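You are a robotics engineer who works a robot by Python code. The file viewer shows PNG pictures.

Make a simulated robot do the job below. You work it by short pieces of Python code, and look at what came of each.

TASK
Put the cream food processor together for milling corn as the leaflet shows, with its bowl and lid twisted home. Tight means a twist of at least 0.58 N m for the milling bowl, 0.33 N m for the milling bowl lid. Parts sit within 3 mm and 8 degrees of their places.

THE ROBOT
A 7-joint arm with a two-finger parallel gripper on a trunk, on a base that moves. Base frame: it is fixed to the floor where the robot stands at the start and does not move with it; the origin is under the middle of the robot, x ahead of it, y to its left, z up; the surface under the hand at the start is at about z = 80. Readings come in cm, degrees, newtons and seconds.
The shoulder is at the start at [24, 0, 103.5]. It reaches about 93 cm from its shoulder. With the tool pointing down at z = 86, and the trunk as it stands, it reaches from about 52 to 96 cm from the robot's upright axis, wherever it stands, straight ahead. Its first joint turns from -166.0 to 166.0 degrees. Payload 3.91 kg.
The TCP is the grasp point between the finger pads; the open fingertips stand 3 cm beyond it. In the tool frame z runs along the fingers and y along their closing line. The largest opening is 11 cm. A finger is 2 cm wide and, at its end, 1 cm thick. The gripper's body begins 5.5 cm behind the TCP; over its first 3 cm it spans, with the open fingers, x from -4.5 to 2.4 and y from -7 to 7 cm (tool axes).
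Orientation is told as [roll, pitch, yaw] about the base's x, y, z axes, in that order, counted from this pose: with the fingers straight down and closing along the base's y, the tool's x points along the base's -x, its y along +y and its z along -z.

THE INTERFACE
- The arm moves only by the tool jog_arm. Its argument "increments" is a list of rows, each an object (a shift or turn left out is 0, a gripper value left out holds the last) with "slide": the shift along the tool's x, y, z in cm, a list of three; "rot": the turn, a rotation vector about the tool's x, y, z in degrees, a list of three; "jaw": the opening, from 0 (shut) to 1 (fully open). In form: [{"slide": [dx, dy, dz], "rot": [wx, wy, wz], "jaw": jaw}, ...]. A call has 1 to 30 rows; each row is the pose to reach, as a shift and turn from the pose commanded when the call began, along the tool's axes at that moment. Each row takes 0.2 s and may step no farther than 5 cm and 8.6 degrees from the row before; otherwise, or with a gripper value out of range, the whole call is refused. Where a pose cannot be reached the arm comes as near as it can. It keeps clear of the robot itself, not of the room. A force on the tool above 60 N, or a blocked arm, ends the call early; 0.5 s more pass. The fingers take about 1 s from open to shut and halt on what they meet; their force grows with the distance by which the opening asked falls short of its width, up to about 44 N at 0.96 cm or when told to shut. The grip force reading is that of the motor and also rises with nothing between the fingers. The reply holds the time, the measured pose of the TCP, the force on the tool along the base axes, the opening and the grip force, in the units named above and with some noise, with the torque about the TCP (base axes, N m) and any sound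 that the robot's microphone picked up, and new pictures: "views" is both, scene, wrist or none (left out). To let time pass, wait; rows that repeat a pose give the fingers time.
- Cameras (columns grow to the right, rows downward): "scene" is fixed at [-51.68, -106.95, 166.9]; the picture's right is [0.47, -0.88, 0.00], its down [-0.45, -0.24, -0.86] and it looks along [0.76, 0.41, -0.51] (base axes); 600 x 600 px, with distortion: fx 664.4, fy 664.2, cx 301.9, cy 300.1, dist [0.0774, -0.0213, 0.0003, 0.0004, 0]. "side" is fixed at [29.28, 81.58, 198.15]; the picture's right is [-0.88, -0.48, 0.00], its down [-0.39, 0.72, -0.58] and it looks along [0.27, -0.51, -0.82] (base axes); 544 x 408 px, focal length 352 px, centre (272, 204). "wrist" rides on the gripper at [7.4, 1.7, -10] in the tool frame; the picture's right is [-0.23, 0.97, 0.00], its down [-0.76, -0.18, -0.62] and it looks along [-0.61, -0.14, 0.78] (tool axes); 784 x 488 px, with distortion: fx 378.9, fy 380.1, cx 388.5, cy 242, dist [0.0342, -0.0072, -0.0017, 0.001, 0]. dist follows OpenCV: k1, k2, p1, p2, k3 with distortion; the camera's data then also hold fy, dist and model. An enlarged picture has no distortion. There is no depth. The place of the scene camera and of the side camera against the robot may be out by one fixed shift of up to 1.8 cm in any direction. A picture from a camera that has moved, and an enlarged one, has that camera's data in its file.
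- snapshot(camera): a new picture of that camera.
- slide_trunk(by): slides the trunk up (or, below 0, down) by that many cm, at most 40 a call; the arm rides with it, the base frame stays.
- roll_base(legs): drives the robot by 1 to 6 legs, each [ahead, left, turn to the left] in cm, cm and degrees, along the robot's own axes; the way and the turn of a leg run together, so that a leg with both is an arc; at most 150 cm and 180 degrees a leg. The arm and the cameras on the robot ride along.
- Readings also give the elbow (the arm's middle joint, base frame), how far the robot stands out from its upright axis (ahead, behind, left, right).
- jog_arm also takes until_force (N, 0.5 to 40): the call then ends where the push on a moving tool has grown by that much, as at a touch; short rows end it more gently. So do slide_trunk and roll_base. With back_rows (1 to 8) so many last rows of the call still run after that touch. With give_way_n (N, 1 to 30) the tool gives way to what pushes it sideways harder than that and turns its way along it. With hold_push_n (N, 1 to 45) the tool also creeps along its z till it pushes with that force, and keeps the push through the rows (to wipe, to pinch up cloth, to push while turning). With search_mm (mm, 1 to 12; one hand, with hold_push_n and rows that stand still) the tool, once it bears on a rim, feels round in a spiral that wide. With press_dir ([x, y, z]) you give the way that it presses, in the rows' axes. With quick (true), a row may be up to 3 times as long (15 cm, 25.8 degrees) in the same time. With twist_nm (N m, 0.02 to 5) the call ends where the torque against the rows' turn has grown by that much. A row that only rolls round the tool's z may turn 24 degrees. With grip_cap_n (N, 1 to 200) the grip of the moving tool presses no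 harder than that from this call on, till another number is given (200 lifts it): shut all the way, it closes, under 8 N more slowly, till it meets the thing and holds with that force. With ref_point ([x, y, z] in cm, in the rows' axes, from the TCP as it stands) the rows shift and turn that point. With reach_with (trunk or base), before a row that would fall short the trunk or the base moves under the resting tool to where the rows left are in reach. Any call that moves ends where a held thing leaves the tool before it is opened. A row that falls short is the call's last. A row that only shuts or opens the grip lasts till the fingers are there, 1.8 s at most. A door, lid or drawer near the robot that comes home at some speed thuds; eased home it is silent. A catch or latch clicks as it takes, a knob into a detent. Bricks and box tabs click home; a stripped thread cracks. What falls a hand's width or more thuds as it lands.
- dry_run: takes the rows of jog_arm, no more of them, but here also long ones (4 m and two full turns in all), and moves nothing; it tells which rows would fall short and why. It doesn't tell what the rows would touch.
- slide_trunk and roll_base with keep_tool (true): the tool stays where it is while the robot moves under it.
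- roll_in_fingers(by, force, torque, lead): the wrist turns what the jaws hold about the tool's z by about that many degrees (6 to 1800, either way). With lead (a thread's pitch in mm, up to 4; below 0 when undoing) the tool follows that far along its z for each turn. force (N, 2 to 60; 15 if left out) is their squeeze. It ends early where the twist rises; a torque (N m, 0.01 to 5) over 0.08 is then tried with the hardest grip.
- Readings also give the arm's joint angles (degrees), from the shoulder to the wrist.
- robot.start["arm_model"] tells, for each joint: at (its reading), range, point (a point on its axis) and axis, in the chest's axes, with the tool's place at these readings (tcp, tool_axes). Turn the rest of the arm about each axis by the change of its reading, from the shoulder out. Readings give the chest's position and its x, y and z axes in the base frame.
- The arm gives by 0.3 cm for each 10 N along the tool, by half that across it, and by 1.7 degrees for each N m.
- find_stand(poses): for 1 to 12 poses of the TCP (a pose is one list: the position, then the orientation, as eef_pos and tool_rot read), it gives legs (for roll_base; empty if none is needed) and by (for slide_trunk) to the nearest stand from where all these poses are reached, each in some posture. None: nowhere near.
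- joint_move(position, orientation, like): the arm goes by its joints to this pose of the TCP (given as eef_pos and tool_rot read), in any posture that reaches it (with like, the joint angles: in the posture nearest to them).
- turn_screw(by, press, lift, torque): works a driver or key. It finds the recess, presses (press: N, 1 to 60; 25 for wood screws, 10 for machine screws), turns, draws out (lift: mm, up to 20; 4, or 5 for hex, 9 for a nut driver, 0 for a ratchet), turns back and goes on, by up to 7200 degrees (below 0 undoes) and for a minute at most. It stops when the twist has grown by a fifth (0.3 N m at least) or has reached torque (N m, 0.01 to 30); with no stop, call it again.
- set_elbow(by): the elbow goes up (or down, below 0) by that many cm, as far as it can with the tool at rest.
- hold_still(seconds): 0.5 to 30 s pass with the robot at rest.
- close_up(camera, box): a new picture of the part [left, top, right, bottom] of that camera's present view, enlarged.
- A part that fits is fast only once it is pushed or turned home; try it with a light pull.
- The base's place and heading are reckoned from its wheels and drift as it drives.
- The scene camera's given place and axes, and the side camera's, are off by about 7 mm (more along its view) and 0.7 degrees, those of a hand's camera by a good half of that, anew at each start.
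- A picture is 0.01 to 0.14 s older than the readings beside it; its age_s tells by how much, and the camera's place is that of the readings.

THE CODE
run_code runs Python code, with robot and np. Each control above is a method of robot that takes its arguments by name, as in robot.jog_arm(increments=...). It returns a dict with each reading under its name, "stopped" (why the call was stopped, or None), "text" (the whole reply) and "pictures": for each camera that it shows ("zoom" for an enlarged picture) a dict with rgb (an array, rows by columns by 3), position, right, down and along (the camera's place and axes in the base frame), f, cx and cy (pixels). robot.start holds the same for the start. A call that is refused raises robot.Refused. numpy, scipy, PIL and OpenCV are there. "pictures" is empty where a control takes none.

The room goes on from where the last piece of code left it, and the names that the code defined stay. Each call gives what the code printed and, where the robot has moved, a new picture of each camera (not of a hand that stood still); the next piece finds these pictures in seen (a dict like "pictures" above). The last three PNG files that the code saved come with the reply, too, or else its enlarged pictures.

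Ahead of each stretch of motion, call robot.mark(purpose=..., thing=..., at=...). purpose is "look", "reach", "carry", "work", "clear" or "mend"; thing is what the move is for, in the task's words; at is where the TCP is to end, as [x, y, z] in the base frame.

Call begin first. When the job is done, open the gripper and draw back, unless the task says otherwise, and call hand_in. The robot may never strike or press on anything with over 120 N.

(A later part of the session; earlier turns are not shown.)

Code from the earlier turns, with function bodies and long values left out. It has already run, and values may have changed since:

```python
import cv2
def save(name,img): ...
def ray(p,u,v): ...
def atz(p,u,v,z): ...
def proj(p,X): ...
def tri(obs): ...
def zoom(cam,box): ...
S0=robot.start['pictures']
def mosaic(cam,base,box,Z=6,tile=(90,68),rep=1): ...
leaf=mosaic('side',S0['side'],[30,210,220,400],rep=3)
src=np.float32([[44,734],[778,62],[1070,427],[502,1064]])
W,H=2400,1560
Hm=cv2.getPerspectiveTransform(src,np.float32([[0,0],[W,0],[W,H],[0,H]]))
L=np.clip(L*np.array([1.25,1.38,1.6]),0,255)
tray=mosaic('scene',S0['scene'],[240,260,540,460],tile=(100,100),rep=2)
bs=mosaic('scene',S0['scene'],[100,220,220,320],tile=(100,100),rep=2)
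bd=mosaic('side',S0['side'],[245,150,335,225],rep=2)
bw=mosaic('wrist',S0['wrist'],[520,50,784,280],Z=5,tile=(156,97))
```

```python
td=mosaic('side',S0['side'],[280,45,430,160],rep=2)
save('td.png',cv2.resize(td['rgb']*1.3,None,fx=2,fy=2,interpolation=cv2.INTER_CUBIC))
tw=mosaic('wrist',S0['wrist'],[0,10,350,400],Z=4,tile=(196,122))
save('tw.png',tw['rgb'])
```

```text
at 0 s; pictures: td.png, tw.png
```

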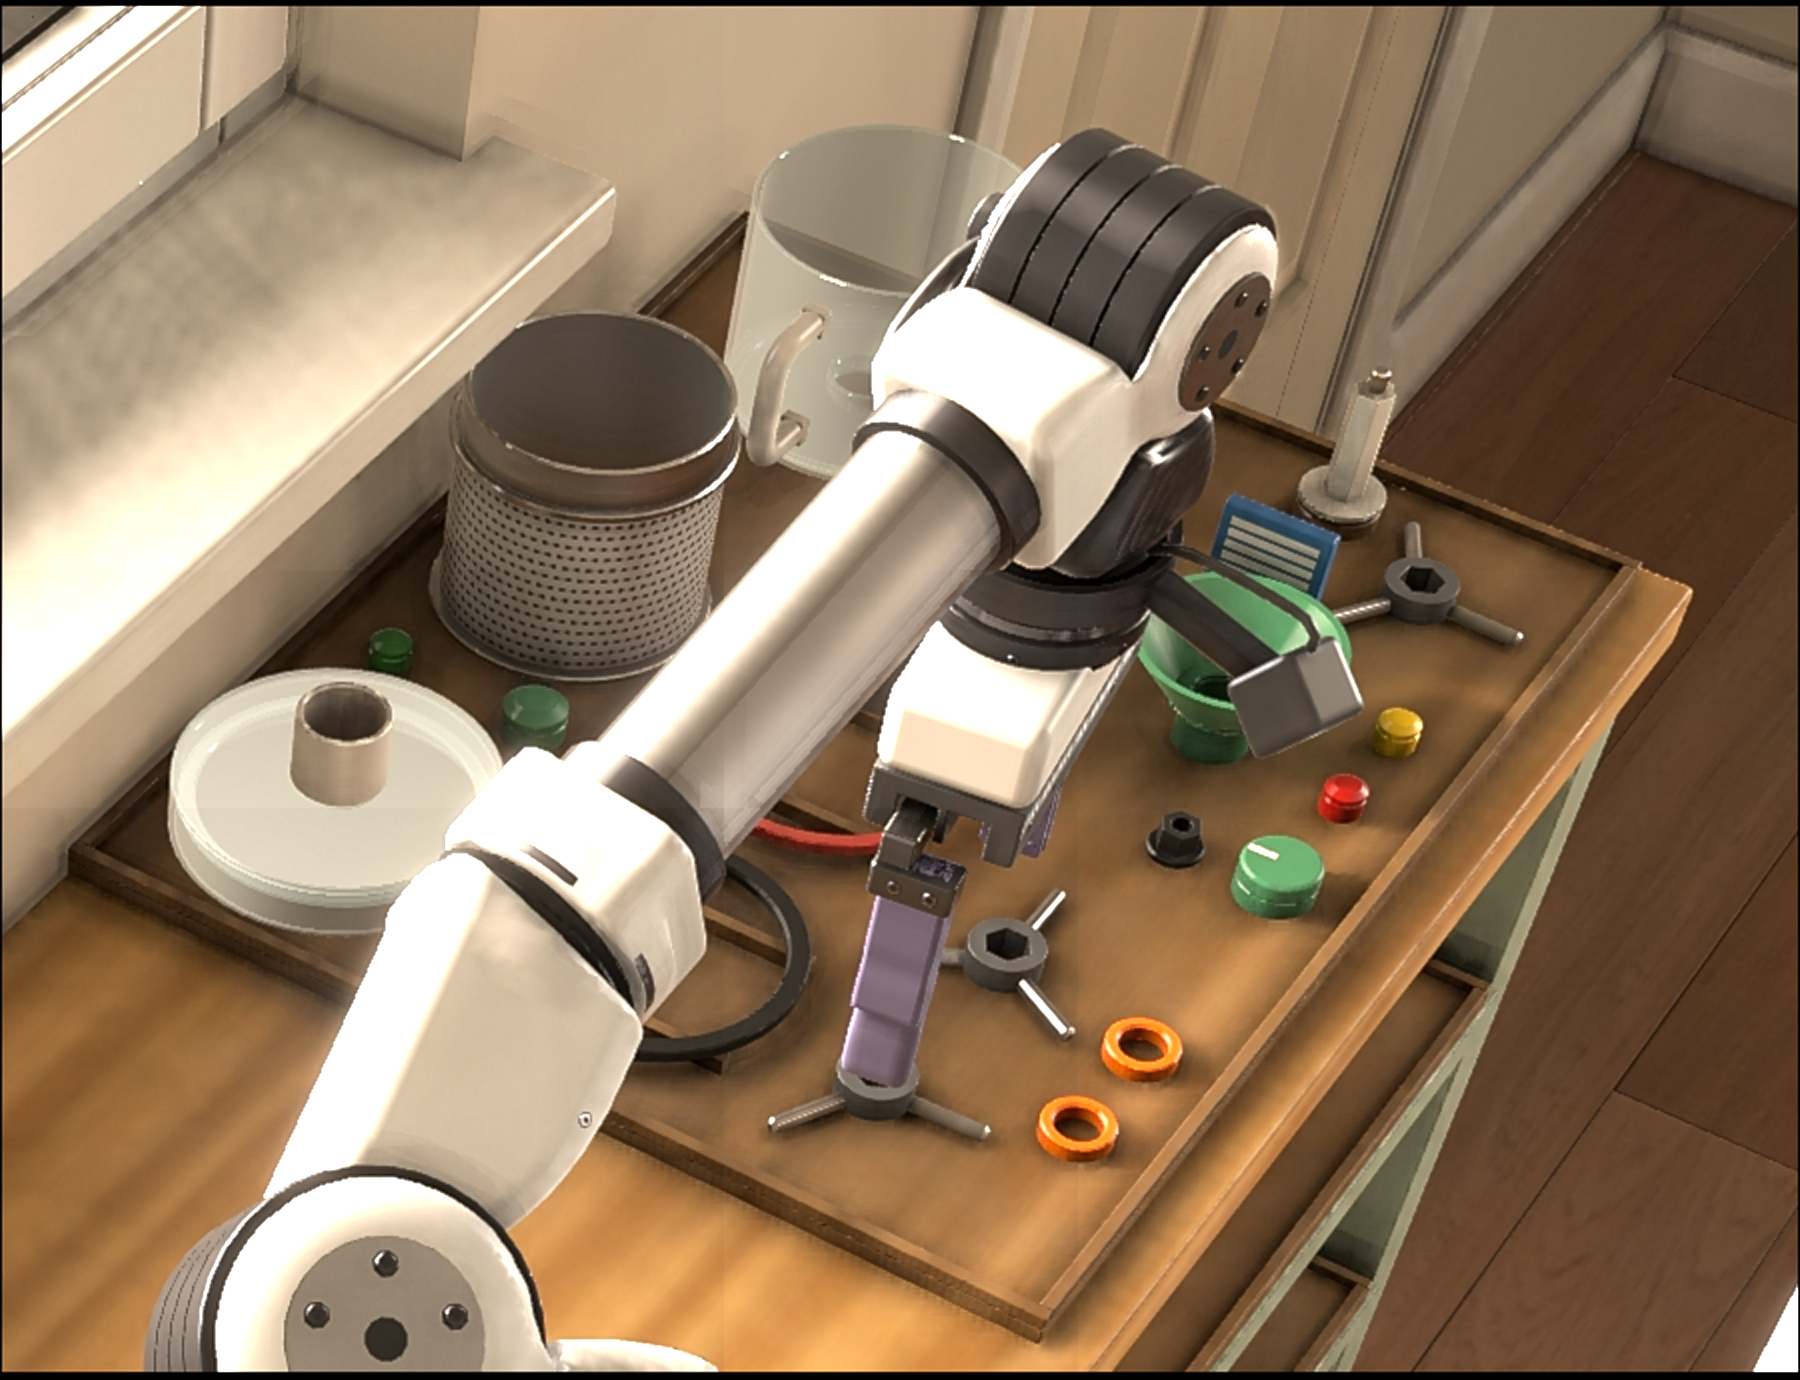

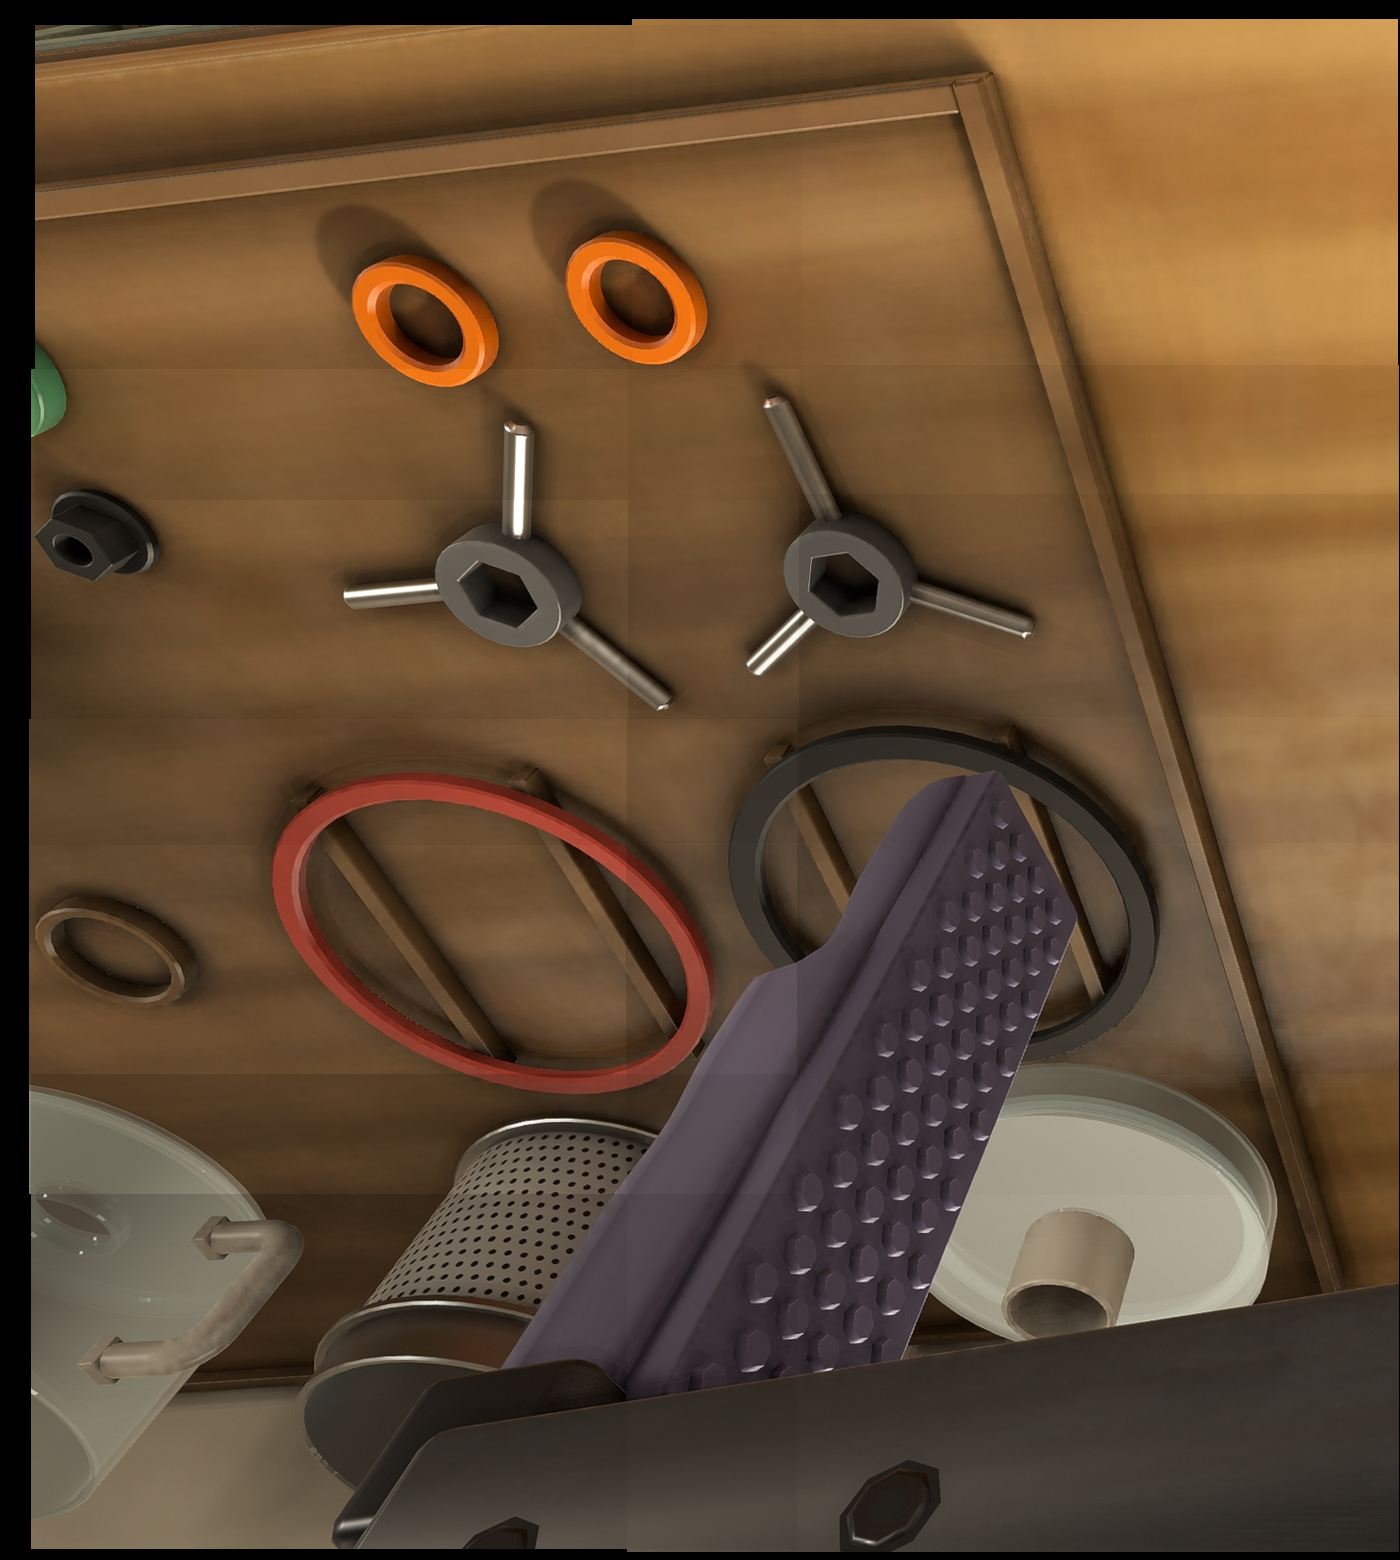

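```python
np.set_printoptions(precision=2,suppress=True,linewidth=160)
def sc(p,s):
    q=dict(p);q['f']=p['f']*s;q['cx']=(p['cx']+.5)*s-.5;q['cy']=(p['cy']+.5)*s-.5;return q
BS=sc(bs,2);BD=sc(bd,2);TD=sc(td,2)
obs={
'pinK':[(BS,281,603),(BD,575,619),(bw,1016,328)],
'pinR':[(BS,446,649),(BD,636,522),(bw,752,387)],
'pinY':[(BS,540,687),(BD,683,468),(bw,596,401)],
'pinG':[(BS,635,724),(BD,731,414),(bw,440,414)],
'pinC':[(BS,776,276),(BD,386,286)],
'off':[(BS,355,603),(BD,529,607),(bw,951,407)],
'slotFar':[(BS,1204,546),(BD,494,170),(bw,114,962)],
'boxFar':[(BS,1231,543),(BD,489,157),(bw,96,976)],
'sp1':[(tray,174,628),(TD,1078,1120),(tw,636,303)],
'sp2':[(tray,297,683),(TD,1142,1041),(tw,419,325)],
'b2':[(tray,442,595),(TD,1007,942),(tw,499,594)],
'b1':[(tray,244,500),(tw,843,584)],
'b3':[(tray,1190,983),(TD,1423,579)],
'coup':[(tray,651,726),(TD,1181,824),(tw,72,547)],
'knob':[(tray,583,790),(TD,1280,861)],
'red':[(tray,743,861),(TD,1346,784)],
'yel':[(tray,881,921),(TD,1401,718)],
'nut':[(tray,788,320),(TD,535,699)],
'shaft':[(tray,1387,783),(TD,1381,374)],
'lidtube':[(tray,631,128),(TD,345,711),(tw,1058,1312)],
'screen':[(tray,1047,164),(TD,603,391)],
'filt1':[(tray,1125,681),(TD,1231,496)],
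'filt2':[(tray,1058,752),(TD,1338,535)],
}
for k,o in obs.items():
    X,e=tri(o);print(k,X,e)
print('grn',atz(TD,391,638,82))
print('bowl',atz(tray,1465,577,80.8),'funnel',atz(tray,860,805,80.5),'pusher',atz(tray,1374,765,80.5))
for i in range(4):
    r=robot.snapshot(camera='wrist');print(r['text'][:300]);print(r['pictures']['wrist']['position'],r['pictures']['wrist']['along'])
```

```text
pinK [61.61  6.16 85.19] [array([ 2.9, 14.8]), array([-19.9, -24.2]), array([ 31.5, -50.1])]
pinR [61.62  1.58 85.24] [array([ 2.5, 13.6]), array([-19.9, -25.1]), array([ 26.8, -51.3])]
pinY [61.24 -1.26 85.23] [array([ 1. , 13.2]), array([-19.8, -25.4]), array([ 23.2, -50.9])]
pinG [60.81 -4.14 85.28] [array([-0.3, 13.6]), array([-19.6, -25.9]), array([ 20.8, -50.4])]
pinC [71.39  0.31 90.12] [array([-18.4,  18.8]), array([ -7.2, -15.5])]
off [63.43  5.9  84.43] [array([-1.4, 13.5]), array([-20.3, -25.4]), array([ 23.7, -46.8])]
slotFar [ 72.82 -10.1   85.56] [array([-5.6,  8.5]), array([-14.4, -27.7]), array([  9.6, -37.9])]
boxFar [ 73.21 -10.53  85.56] [array([-6.3,  8.3]), array([-13.7, -26.5]), array([  8.3, -35.4])]
sp1 [ 47.6  -45.73  81.71] [array([-6.4,  6.8]), array([-28.1, -20.5]), array([-21.8, -47.1])]
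sp2 [ 46.85 -51.22  81.67] [array([-6.1,  7.2]), array([-27.3, -20.4]), array([-23.7, -46.5])]
b2 [ 53.4  -53.53  82.2 ] [array([-7.7,  5.1]), array([-25.9, -20.6]), array([-21., -39.])]
b1 [ 56.16 -44.27  82.17] [array([ 5.4, -4.7]), array([ 2.7, -9.6])]
b3 [ 44.79 -84.1   82.39] [array([-18.3,  21.2]), array([ -6.5, -19.4])]
coup [ 49.61 -63.57  82.32] [array([-8.5,  8.2]), array([-27. , -21.1]), array([-28.1, -40.4])]
knob [ 44.49 -63.15  82.6 ] [array([-15.6,  16.9]), array([ -7.1, -17.3])]
red [ 43.64 -69.3   82.47] [array([-17.4,  19.2]), array([ -7.5, -19. ])]
yel [ 42.88 -74.43  82.52] [array([-18. ,  20.1]), array([ -7.3, -19.2])]
nut [ 75.08 -57.7   82.85] [array([-11.7,  14.6]), array([ -5.4, -17.1])]
shaft [ 49.66 -88.23  88.45] [array([-18.2,  22.1]), array([ -5.5, -20.4])]
lidtube [ 80.27 -48.2   87.1 ] [array([-12.3,   3.5]), array([-15.3, -20.2]), array([-10.4, -19. ])]
screen [ 77.18 -67.03  91.36] [array([-12.4,  16.7]), array([ -4.7, -19. ])]
filt1 [ 52.86 -78.83  87.09] [array([-15. ,  18.2]), array([ -5.3, -17.8])]
filt2 [ 48.06 -78.21  87.23] [array([-15.4,  18.2]), array([ -5.5, -17.5])]
grn [ 81.77 -58.54  82.  ]
bowl [ 74.46 -85.8   80.8 ] funnel [ 51.71 -70.9   80.5 ] pusher [ 62.2  -85.88  80.5 ]
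taken
[ 42.94 -21.54 120.1 ] [ 0.61 -0.14 -0.78]
taken
[ 42.94 -21.54 120.1 ] [ 0.61 -0.14 -0.78]
taken
[ 42.94 -21.54 120.1 ] [ 0.61 -0.14 -0.78]
taken
[ 42.94 -21.54 120.1 ] [ 0.61 -0.14 -0.78]
at 0 s; pictures: none, as the robot has not moved
```

```python
gs=mosaic('scene',S0['scene'],[115,130,225,250],tile=(100,100),rep=2)
GS=sc(gs,2)
save('gs.png',cv2.resize(gs['rgb']*1.2,None,fx=2,fy=2,interpolation=cv2.INTER_CUBIC))
gw=mosaic('wrist',S0['wrist'],[110,110,690,400],Z=3,tile=(260,162))
save('gw.png',gw['rgb']*1.3)
for uv in [(359,345),(411,370),(379,292),(427,316)]: print(atz(S0['side'],*uv,0))
for uv in [(465,490),(550,358),(40,290)]: print('table',atz(S0['scene'],*uv,80))
```

```text
[10.53 18.12  0.  ]
[-17.45  16.95   0.  ]
[ 10.67 -15.52   0.  ]
[-17.62 -14.91   0.  ]
table [ 34.69 -92.72  80.  ]
table [ 81.84 -98.22  80.  ]
table [50.67 25.12 80.  ]
at 0 s; pictures: gs.png, gw.png
```

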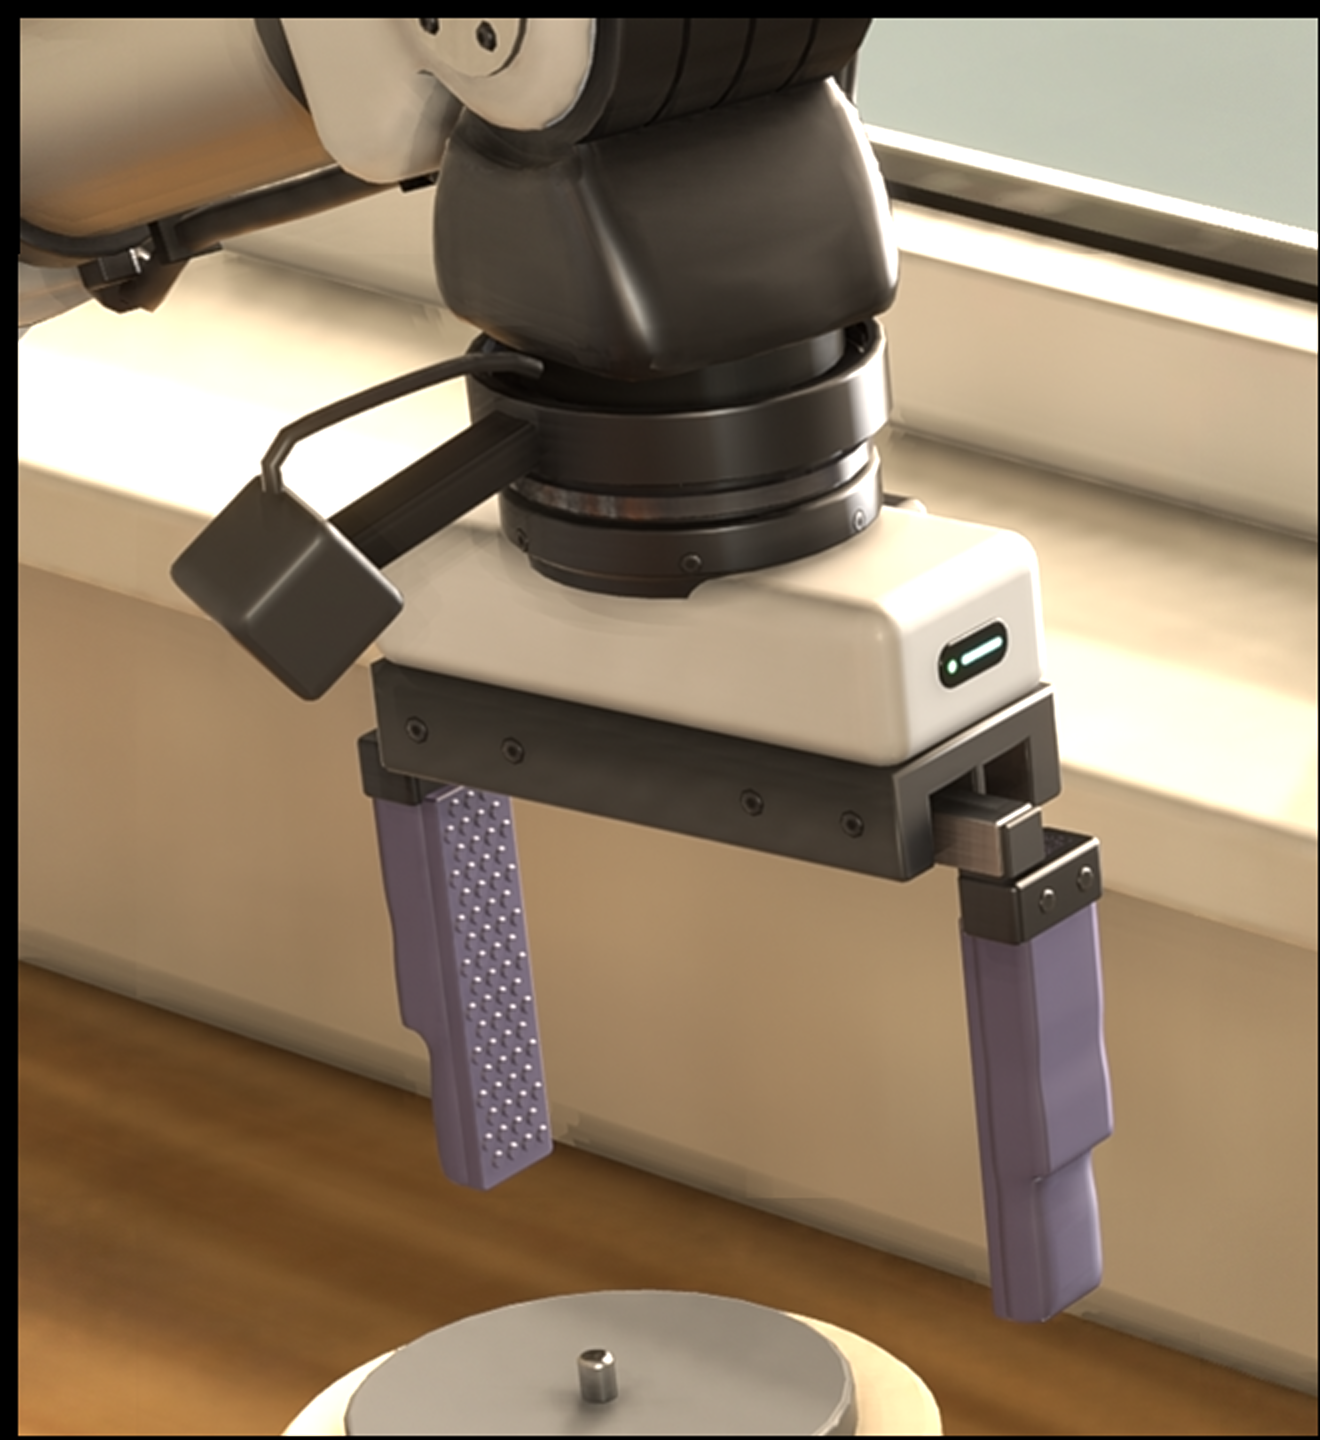

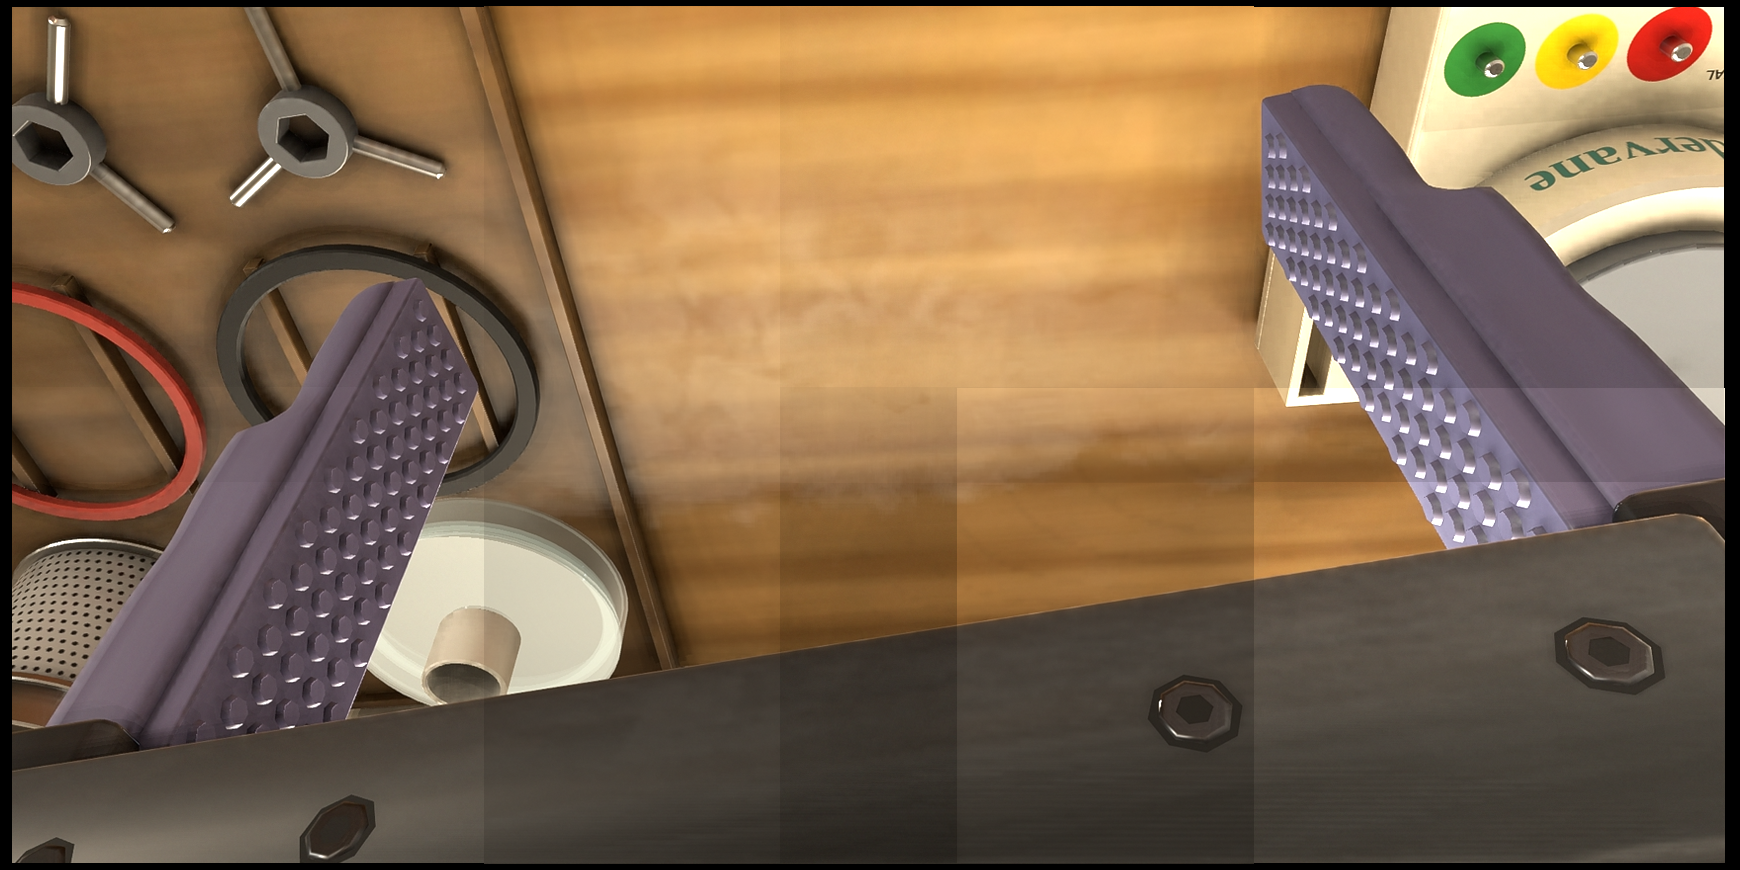

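```python
from scipy.spatial.transform import Rotation as Rot
from scipy.optimize import least_squares
R0=np.diag([-1.,1,-1])
def Rtool(rpy): return Rot.from_euler('xyz',rpy,degrees=True).as_matrix()@R0
def camR(p): 
    M=np.array([p['right'],p['down'],p['along']],float).T
    U,_,Vt=np.linalg.svd(M);return U@Vt
w0=S0['wrist']
Rc0=camR(w0);print(R0.T@Rc0)
# nominal mount
ct=np.array([7.4,1.73,-10.]);al=-ct.copy();
Rm_nom=R0.T@Rc0
print('implied look-at z', -10+np.hypot(7.4,1.73)*Rm_nom[2,2]/np.hypot(Rm_nom[0,2],Rm_nom[1,2]))
# wrist mount from finger geometry
def wcam(p,d):  # camera in the tool frame
    R=Rot.from_rotvec(np.radians(d[3:6])).as_matrix()@Rm_nom
    return dict(position=ct+d[:3],right=R[:,0],down=R[:,1],along=R[:,2],f=p['f'],cx=p['cx'],cy=p['cy'])
def lres(c,A,B,uv):
    a,b=proj(c,np.array([A,B]));t=(b-a)/np.linalg.norm(b-a);n=np.array([-t[1],t[0]]);return (np.array(uv)-a)@n
def fres(x):
    c=wcam(gw,x[:6]);h,w,zt,sx,s1,s2,sz=x[6:]
    r=[]
    for X,uv in [([w,-h,zt],(417,277)),([-w,-h,zt],(479,389)),([w,h,zt],(1261,98)),([-w,h,zt],(1262,238))]: r+=list((proj(c,X)-uv)/3)
    for X,uv in [([sx,-s2,sz],None),([sx,-s1,sz],(338,827)),([sx,s1,sz],(1194,709)),([sx,s2,sz],(1609,651))]:
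        if uv: r+=list((proj(c,X)-uv)/2)
    for (a,b),uvs in [((w,-h),[(168,742)]),((-w,-h),[(348,718)]),((w,h),[(1572,528)]),((-w,h),[(1447,548)])]:
        for uv in uvs: r.append(lres(c,[a,b,3],[a,b,-3],uv)/4)
    r+=list(x[:3]/0.3)+list(x[3:6]/0.35)+[(h-5.5)/0.03,(w-1)/0.08,(zt-3)/0.05,(sx-2.4)/0.2,(sz+6.3)/1]
    return np.array(r)
s=least_squares(fres,[0,0,0,0,0,0,5.5,1,3,2.4,2.5,4.6,-6.3]);print(s.x,s.fun)
print(np.sqrt(np.diag(np.linalg.inv(s.jac.T@s.jac))))
```

```text
[[-0.23 -0.76 -0.61]
 [ 0.97 -0.18 -0.14]
 [ 0.   -0.62  0.78]]
implied look-at z -0.47266763628618946
[ 0.26  0.03  0.09 -0.18  0.24 -0.03  5.5   0.98  3.    2.34  2.47  4.52 -6.23] [ 0.05 -0.32 -0.13  0.06  0.57 -0.03  0.25 -0.33  0.01  0.25 -0.05 -0.2  -0.   -0.03  0.1   0.02 -0.13 -0.66  0.85  0.11  0.29 -0.53  0.68 -0.08 -0.02 -0.2
 -0.05 -0.28  0.07]
[0.06 0.06 0.1  0.15 0.24 0.19 0.03 0.02 0.05 0.1  0.05 0.07 0.1 ]
at 0 s; pictures: none, as the robot has not moved
```

```python
def toolpose(p):
    R=camR(p)@Rm_nom.T;return np.array(p['position'])-R@ct,R
for p in (bs,tray,gs,BS,GS): p['kind']='scene'
for p in (bd,td,BD,TD,leaf): p['kind']='side'
for p in (bw,tw,gw): p['kind']='wrist';p['stand']=0
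fingerx=s.x.copy()
CAL=dict(scene=np.zeros(6),side=np.zeros(6),wrist=fingerx[:6].copy(),stand0=np.zeros(3))
def mk(p,pos,R): return dict(position=pos,right=R[:,0],down=R[:,1],along=R[:,2],f=p['f'],cx=p['cx'],cy=p['cy'],**{k:p[k] for k in ('rgb','fy','dist') if k in p})
def rv(d): return Rot.from_rotvec(np.radians(d)).as_matrix()
def standT(p,C):
    P,R=toolpose(p)
    if p.get('stand',1)==0:
        d=C['stand0'];Q=rv([0,0,d[2]]);c=np.array([60,-30,0.]);P=Q@(P-c)+c+[d[0],d[1],0];R=Q@R
    return P,R
def cc(p,C=None):
    C=C or CAL
    k=p['kind']
    if k=='wrist':
        P,R=standT(p,C);d=C['wrist']
        return mk(p,P+R@(ct+d[:3]),R@rv(d[3:6])@Rm_nom)
    d=C[k];return mk(p,np.array(p['position'])+d[:3],rv(d[3:6])@camR(p))
obs['trayc']=[(TD,1046,1318),(tw,993,74)]
obs['b2a']=[(tray,324,647),(TD,1068,1031),(tw,517,428)]
obs['b1a']=[(tray,173,581),(TD,985,1133),(tw,773,403)]
obs['b1b']=[(tray,190,459),(TD,774,1124),(tw,1028,629)]
obs['b2b']=[(tray,552,660),(TD,1060,896),(tw,348,597)]
obs['b3a']=[(tray,1115,1086),(TD,1518,637)]
del obs['trayc']
SAMEZ=[['pinK','pinR','pinY','pinG'],['sp1','sp2'],['b1','b2','b3'],['b2a','b1a','b1b','b2b','b3a'],['filt1','filt2'],['red','yel'],['slotFar','boxFar']]
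def bundle(obs,free0=False,verbose=True):
    names=list(obs);X0=np.array([tri([(cc(p),u,v) for p,u,v in obs[n]])[0] for n in names])
    def unpack(x): return dict(scene=x[:6],side=x[6:12],wrist=x[12:18],stand0=x[25:28]),x[28:].reshape(-1,3)
    def res(x):
        C,X=unpack(x);r=list(fres(x[12:25]))
        for k in('scene','side'): r+=list(C[k][:3]/1.0)+list(C[k][3:]/0.5)
        r+=list(C['stand0']/(np.array([2,2,2.]) if free0 else 1e-3))
        cache={}
        for n,Xn in zip(names,X):
            for p,u,v in obs[n]:
                if id(p) not in cache: cache[id(p)]=cc(p,C)
                c=cache[id(p)];dist=np.linalg.norm(Xn-c['position'])
                sg=np.hypot(1.5,(0.04 if p['kind']=='wrist' else 0.02)*p['f']/dist)
                r+=list((proj(c,Xn)-[u,v])/sg)
        for g in SAMEZ:
            z=np.array([X[names.index(n),2] for n in g]);r+=list((z-z.mean())/0.03)
        P,R=standT(gw,C);h,w,zt,sx,s1,s2,sz=x[18:25];c=cc(GS,C)
        for Xt,uv in [([sx,-s2,sz],(851,823)),([sx,-s1,sz],(751,802)),([sx,s1,sz],(512,750)),([sx,s2,sz],(416,730)),([w,h,zt],(484,1190)),([-w,h,zt],(553,1149))]:
            r+=list((proj(c,P+R@Xt)-uv)/4)
        return np.array(r)
    x0=np.r_[CAL['scene'],CAL['side'],CAL['wrist'],fingerx[6:],CAL['stand0'],X0.ravel()]
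    s=least_squares(res,x0,loss='soft_l1')
    C,X=unpack(s.x);sd=np.sqrt(np.diag(np.linalg.pinv(s.jac.T@s.jac)))
    if verbose:
        print(C,'cost',s.cost,len(s.fun)-len(x0));print('sd',sd[:28])
        for i,n in enumerate(names): print(n,X[i],sd[28+3*i:31+3*i],[tuple(np.round(proj(cc(p,C),X[i])-[u,v]).astype(int).tolist()) for p,u,v in obs[n]])
    return C,dict(zip(names,X))
C,PT=bundle(obs);CAL.update(C)
```

```text
{'scene': array([ 0.49,  0.1 , -0.39,  0.03,  0.07, -0.08]), 'side': array([ 0.45, -0.53, -0.35, -0.09, -0.34,  0.37]), 'wrist': array([ 0.3 ,  0.06, -0.02, -0.16,  0.25,  0.03]), 'stand0': array([-0.,  0., -0.])} cost 21.875224098028905 108
sd [0.61 0.48 0.46 0.09 0.19 0.13 0.46 0.61 0.66 0.15 0.22 0.14 0.07 0.03 0.1  0.08 0.2  0.12 0.04 0.02 0.05 0.06 0.03 0.04 0.09 0.   0.   0.  ]
pinK [62.18  6.17 85.05] [0.16 0.18 0.19] [(0, 1), (1, 0), (1, 2)]
pinR [62.23  1.61 85.05] [0.16 0.15 0.19] [(1, 1), (0, 0), (1, 0)]
pinY [61.86 -1.23 85.04] [0.15 0.14 0.19] [(0, 0), (0, -1), (1, 0)]
pinG [61.46 -4.11 85.04] [0.15 0.13 0.19] [(0, 1), (0, -1), (1, 1)]
pinC [72.55  0.19 89.87] [0.19 0.15 0.18] [(0, 0), (0, 1)]
off [64.    5.95 84.28] [0.17 0.18 0.2 ] [(-5, 0), (0, 0), (-2, 1)]
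slotFar [ 73.71 -10.04  85.1 ] [0.2  0.11 0.2 ] [(0, 0), (-1, -1), (0, -3)]
boxFar [ 74.12 -10.46  85.1 ] [0.2  0.11 0.2 ] [(0, -1), (0, 0), (-1, -1)]
sp1 [ 48.23 -45.87  81.47] [0.13 0.14 0.2 ] [(-1, 0), (-1, 1), (-2, 1)]
sp2 [ 47.49 -51.36  81.46] [0.13 0.17 0.2 ] [(0, 0), (1, 1), (0, 1)]
b2 [ 54.1  -53.74  81.89] [0.13 0.18 0.2 ] [(0, -1), (0, 1), (0, 0)]
b1 [ 55.98 -44.42  81.9 ] [0.13 0.14 0.2 ] [(0, 0), (0, 0)]
b3 [ 46.43 -84.28  81.89] [0.17 0.34 0.2 ] [(0, 0), (0, -1)]
coup [ 50.28 -63.76  82.08] [0.14 0.23 0.2 ] [(-1, 1), (1, 0), (0, 1)]
knob [ 45.97 -63.26  82.2 ] [0.14 0.23 0.2 ] [(1, -1), (0, 1)]
red [ 45.16 -69.43  82.06] [0.15 0.26 0.2 ] [(0, 0), (0, -1)]
yel [ 44.44 -74.58  82.06] [0.16 0.28 0.2 ] [(0, 1), (0, -1)]
nut [ 76.63 -57.79  82.46] [0.22 0.22 0.22] [(0, -1), (0, 1)]
shaft [ 51.36 -88.43  87.96] [0.18 0.36 0.19] [(-1, 1), (-1, -2)]
lidtube [ 81.41 -48.52  86.49] [0.22 0.18 0.21] [(0, 0), (0, 2), (0, 2)]
screen [ 78.8  -67.12  90.97] [0.22 0.27 0.2 ] [(-1, 1), (0, -1)]
filt1 [ 54.46 -78.95  86.68] [0.17 0.31 0.18] [(0, -2), (1, 0)]
filt2 [ 49.67 -78.33  86.71] [0.16 0.31 0.18] [(1, 0), (0, 3)]
b2a [ 50.34 -50.93  81.05] [0.13 0.17 0.2 ] [(1, -1), (0, 1), (0, 0)]
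b1a [ 51.26 -44.08  81.05] [0.13 0.13 0.2 ] [(0, 0), (0, -1), (1, -1)]
b1b [ 58.65 -40.51  81.05] [0.14 0.12 0.2 ] [(0, -2), (-1, 0), (-1, -2)]
b2b [ 53.41 -58.52  81.05] [0.14 0.21 0.2 ] [(0, 0), (0, -2), (1, -2)]
b3a [ 41.74 -83.5   81.05] [0.17 0.33 0.2 ] [(0, 0), (0, 0)]
at 0 s; pictures: none, as the robot has not moved
```

```python
def rays(c,uv):
    uv=np.atleast_2d(np.array(uv,float))
    d=c['along'][None]+((uv[:,0]-c['cx'])/c['f'])[:,None]*c['right'][None]+((uv[:,1]-c['cy'])/c['f'])[:,None]*c['down'][None]
    return d
def onz(c,uv,z):
    d=rays(c,uv);o=c['position'];return o+d*((z-o[2])/d[:,2])[:,None]
def CC(p): return cc(p) if 'kind' in p else p
def circ(vs,z0,fixz=False,r=None,cen=None):
    cs=[(CC(p),np.array(uv,float)) for p,uv in vs]
    P=onz(cs[0][0],cs[0][1],z0);c0=P.mean(0);r0=np.linalg.norm(P-c0,axis=1).mean()
    def res(x):
        o=[]
        for c,uv in cs:
            P=onz(c,uv,x[2]);o+=list(np.hypot(P[:,0]-x[0],P[:,1]-x[1])-x[3])
        o.append((x[2]-z0)*(100 if fixz else 1e-3))
        if r is not None:o.append((x[3]-r)*100)
        if cen is not None:o+=list((x[:2]-np.array(cen[:2]))*100)
        return o
    s=least_squares(res,[c0[0],c0[1],z0,r0],loss='soft_l1',f_scale=0.05)
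    return s.x,np.std(s.fun)
def cpts(c,r,n=72,a0=0,a1=360):
    a=np.radians(np.linspace(a0,a1,n));return np.c_[c[0]+r*np.cos(a),c[1]+r*np.sin(a),np.full(n,c[2])]
def draw(p,circles=(),pts=(),lines=(),gain=1.0,img=None):
    c=CC(p);im=np.clip((p['rgb'] if img is None else img)*gain,0,255).astype(np.uint8).copy()
    for x in circles:
        for u,v in proj(c,cpts(x[:3],x[3],61)): cv2.circle(im,(int(round(u*16)),int(round(v*16))),20,(0,255,255),-1,cv2.LINE_AA,4)
    for X in pts:
        u,v=proj(c,np.array(X));cv2.drawMarker(im,(int(round(u)),int(round(v))),(255,0,255),cv2.MARKER_CROSS,14,1)
    for Ls in lines:
        q=proj(c,np.array(Ls));cv2.polylines(im,[np.round(q*16).astype(np.int32)],False,(0,255,0),1,cv2.LINE_AA,4)
    return im
for p,q in((BS,bs),(BD,bd),(TD,td),(GS,gs)): p['rgb']=cv2.resize(q['rgb'],None,fx=2,fy=2,interpolation=cv2.INTER_CUBIC)
G={}
G['disc']=circ([(BS,[(526,345),(815,210),(1032,298),(740,429),(600,255)]),(BD,[(224,312),(388,184),(551,312),(388,434)])],89)
G['bringO']=circ([(tray,[(268,383),(435,291),(601,380),(435,467)]),(tw,[(728,862),(900,738),(1150,930)])],81.6)
G['bringI']=circ([(tray,[(290,383),(435,303),(579,380),(435,456)]),(tw,[(754,862),(900,759),(1127,930)])],81.6)
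G['rringO']=circ([(tray,[(591,503),(760,407),(936,503),(770,602)]),(tw,[(272,880),(420,780),(560,1093),(712,990)])],81.6)
G['rringI']=circ([(tray,[(608,503),(760,418),(918,503),(770,591)]),(tw,[(292,880),(420,801),(560,1075),(692,990)])],81.6)
G['scrTop']=circ([(tray,[(897,163),(1040,93),(1196,170),(1050,238)]),(TD,[(468,388),(600,311),(738,396),(605,473)])],91)
G['bowlTop']=circ([(tray,[(1313,357),(1470,282),(1688,403),(1540,476)]),(TD,[(751,205),(885,124),(880,295),(780,155)])],91)
G['lidTop']=circ([(tray,[(465,201),(794,203),(630,290),(540,128),(720,128)]),(TD,[(170,772),(335,668),(335,892),(460,706)])],83.5)
G['tube']=circ([(tray,[(583,128),(631,107),(680,128),(631,150)]),(TD,[(296,711),(345,681),(393,711),(345,742)])],86.5)
G['hopTop']=circ([(tray,[(734,682),(865,607),(1003,692),(870,769)]),(TD,[(1350,650),(1220,572),(1200,706),(1140,650)])],86)
for k,v in G.items(): print(k,v)
save('a.png',draw(tray,[v[0] for k,v in G.items() if k!='disc'],gain=1.3))
save('b.png',draw(BS,[G['disc'][0]]))
```

```text
disc (array([72.49,  0.2 , 88.9 ,  5.51]), np.float64(0.031782701291730005))
bringO (array([ 66.84, -46.95,  82.08,   6.46]), np.float64(0.063045990577849))
bringI (array([ 66.79, -46.91,  82.06,   5.66]), np.float64(0.05467185283035167))
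rringO (array([ 64.98, -61.71,  81.98,   6.49]), np.float64(0.025335174327492306))
rringI (array([ 64.94, -61.7 ,  81.95,   5.78]), np.float64(0.08463186900866039))
scrTop (array([ 78.79, -67.05,  91.02,   5.65]), np.float64(0.06133746023856185))
bowlTop (array([ 72.89, -86.13,  90.37,   6.45]), np.float64(0.06991527911195))
lidTop (array([ 81.42, -48.56,  83.16,   6.98]), np.float64(0.1820061292236879))
tube (array([ 81.46, -48.57,  86.49,   1.93]), np.float64(0.06909310946108622))
hopTop (array([ 51.27, -71.15,  85.78,   4.49]), np.float64(0.12315494189281119))
at 0 s; pictures: a.png, b.png
```

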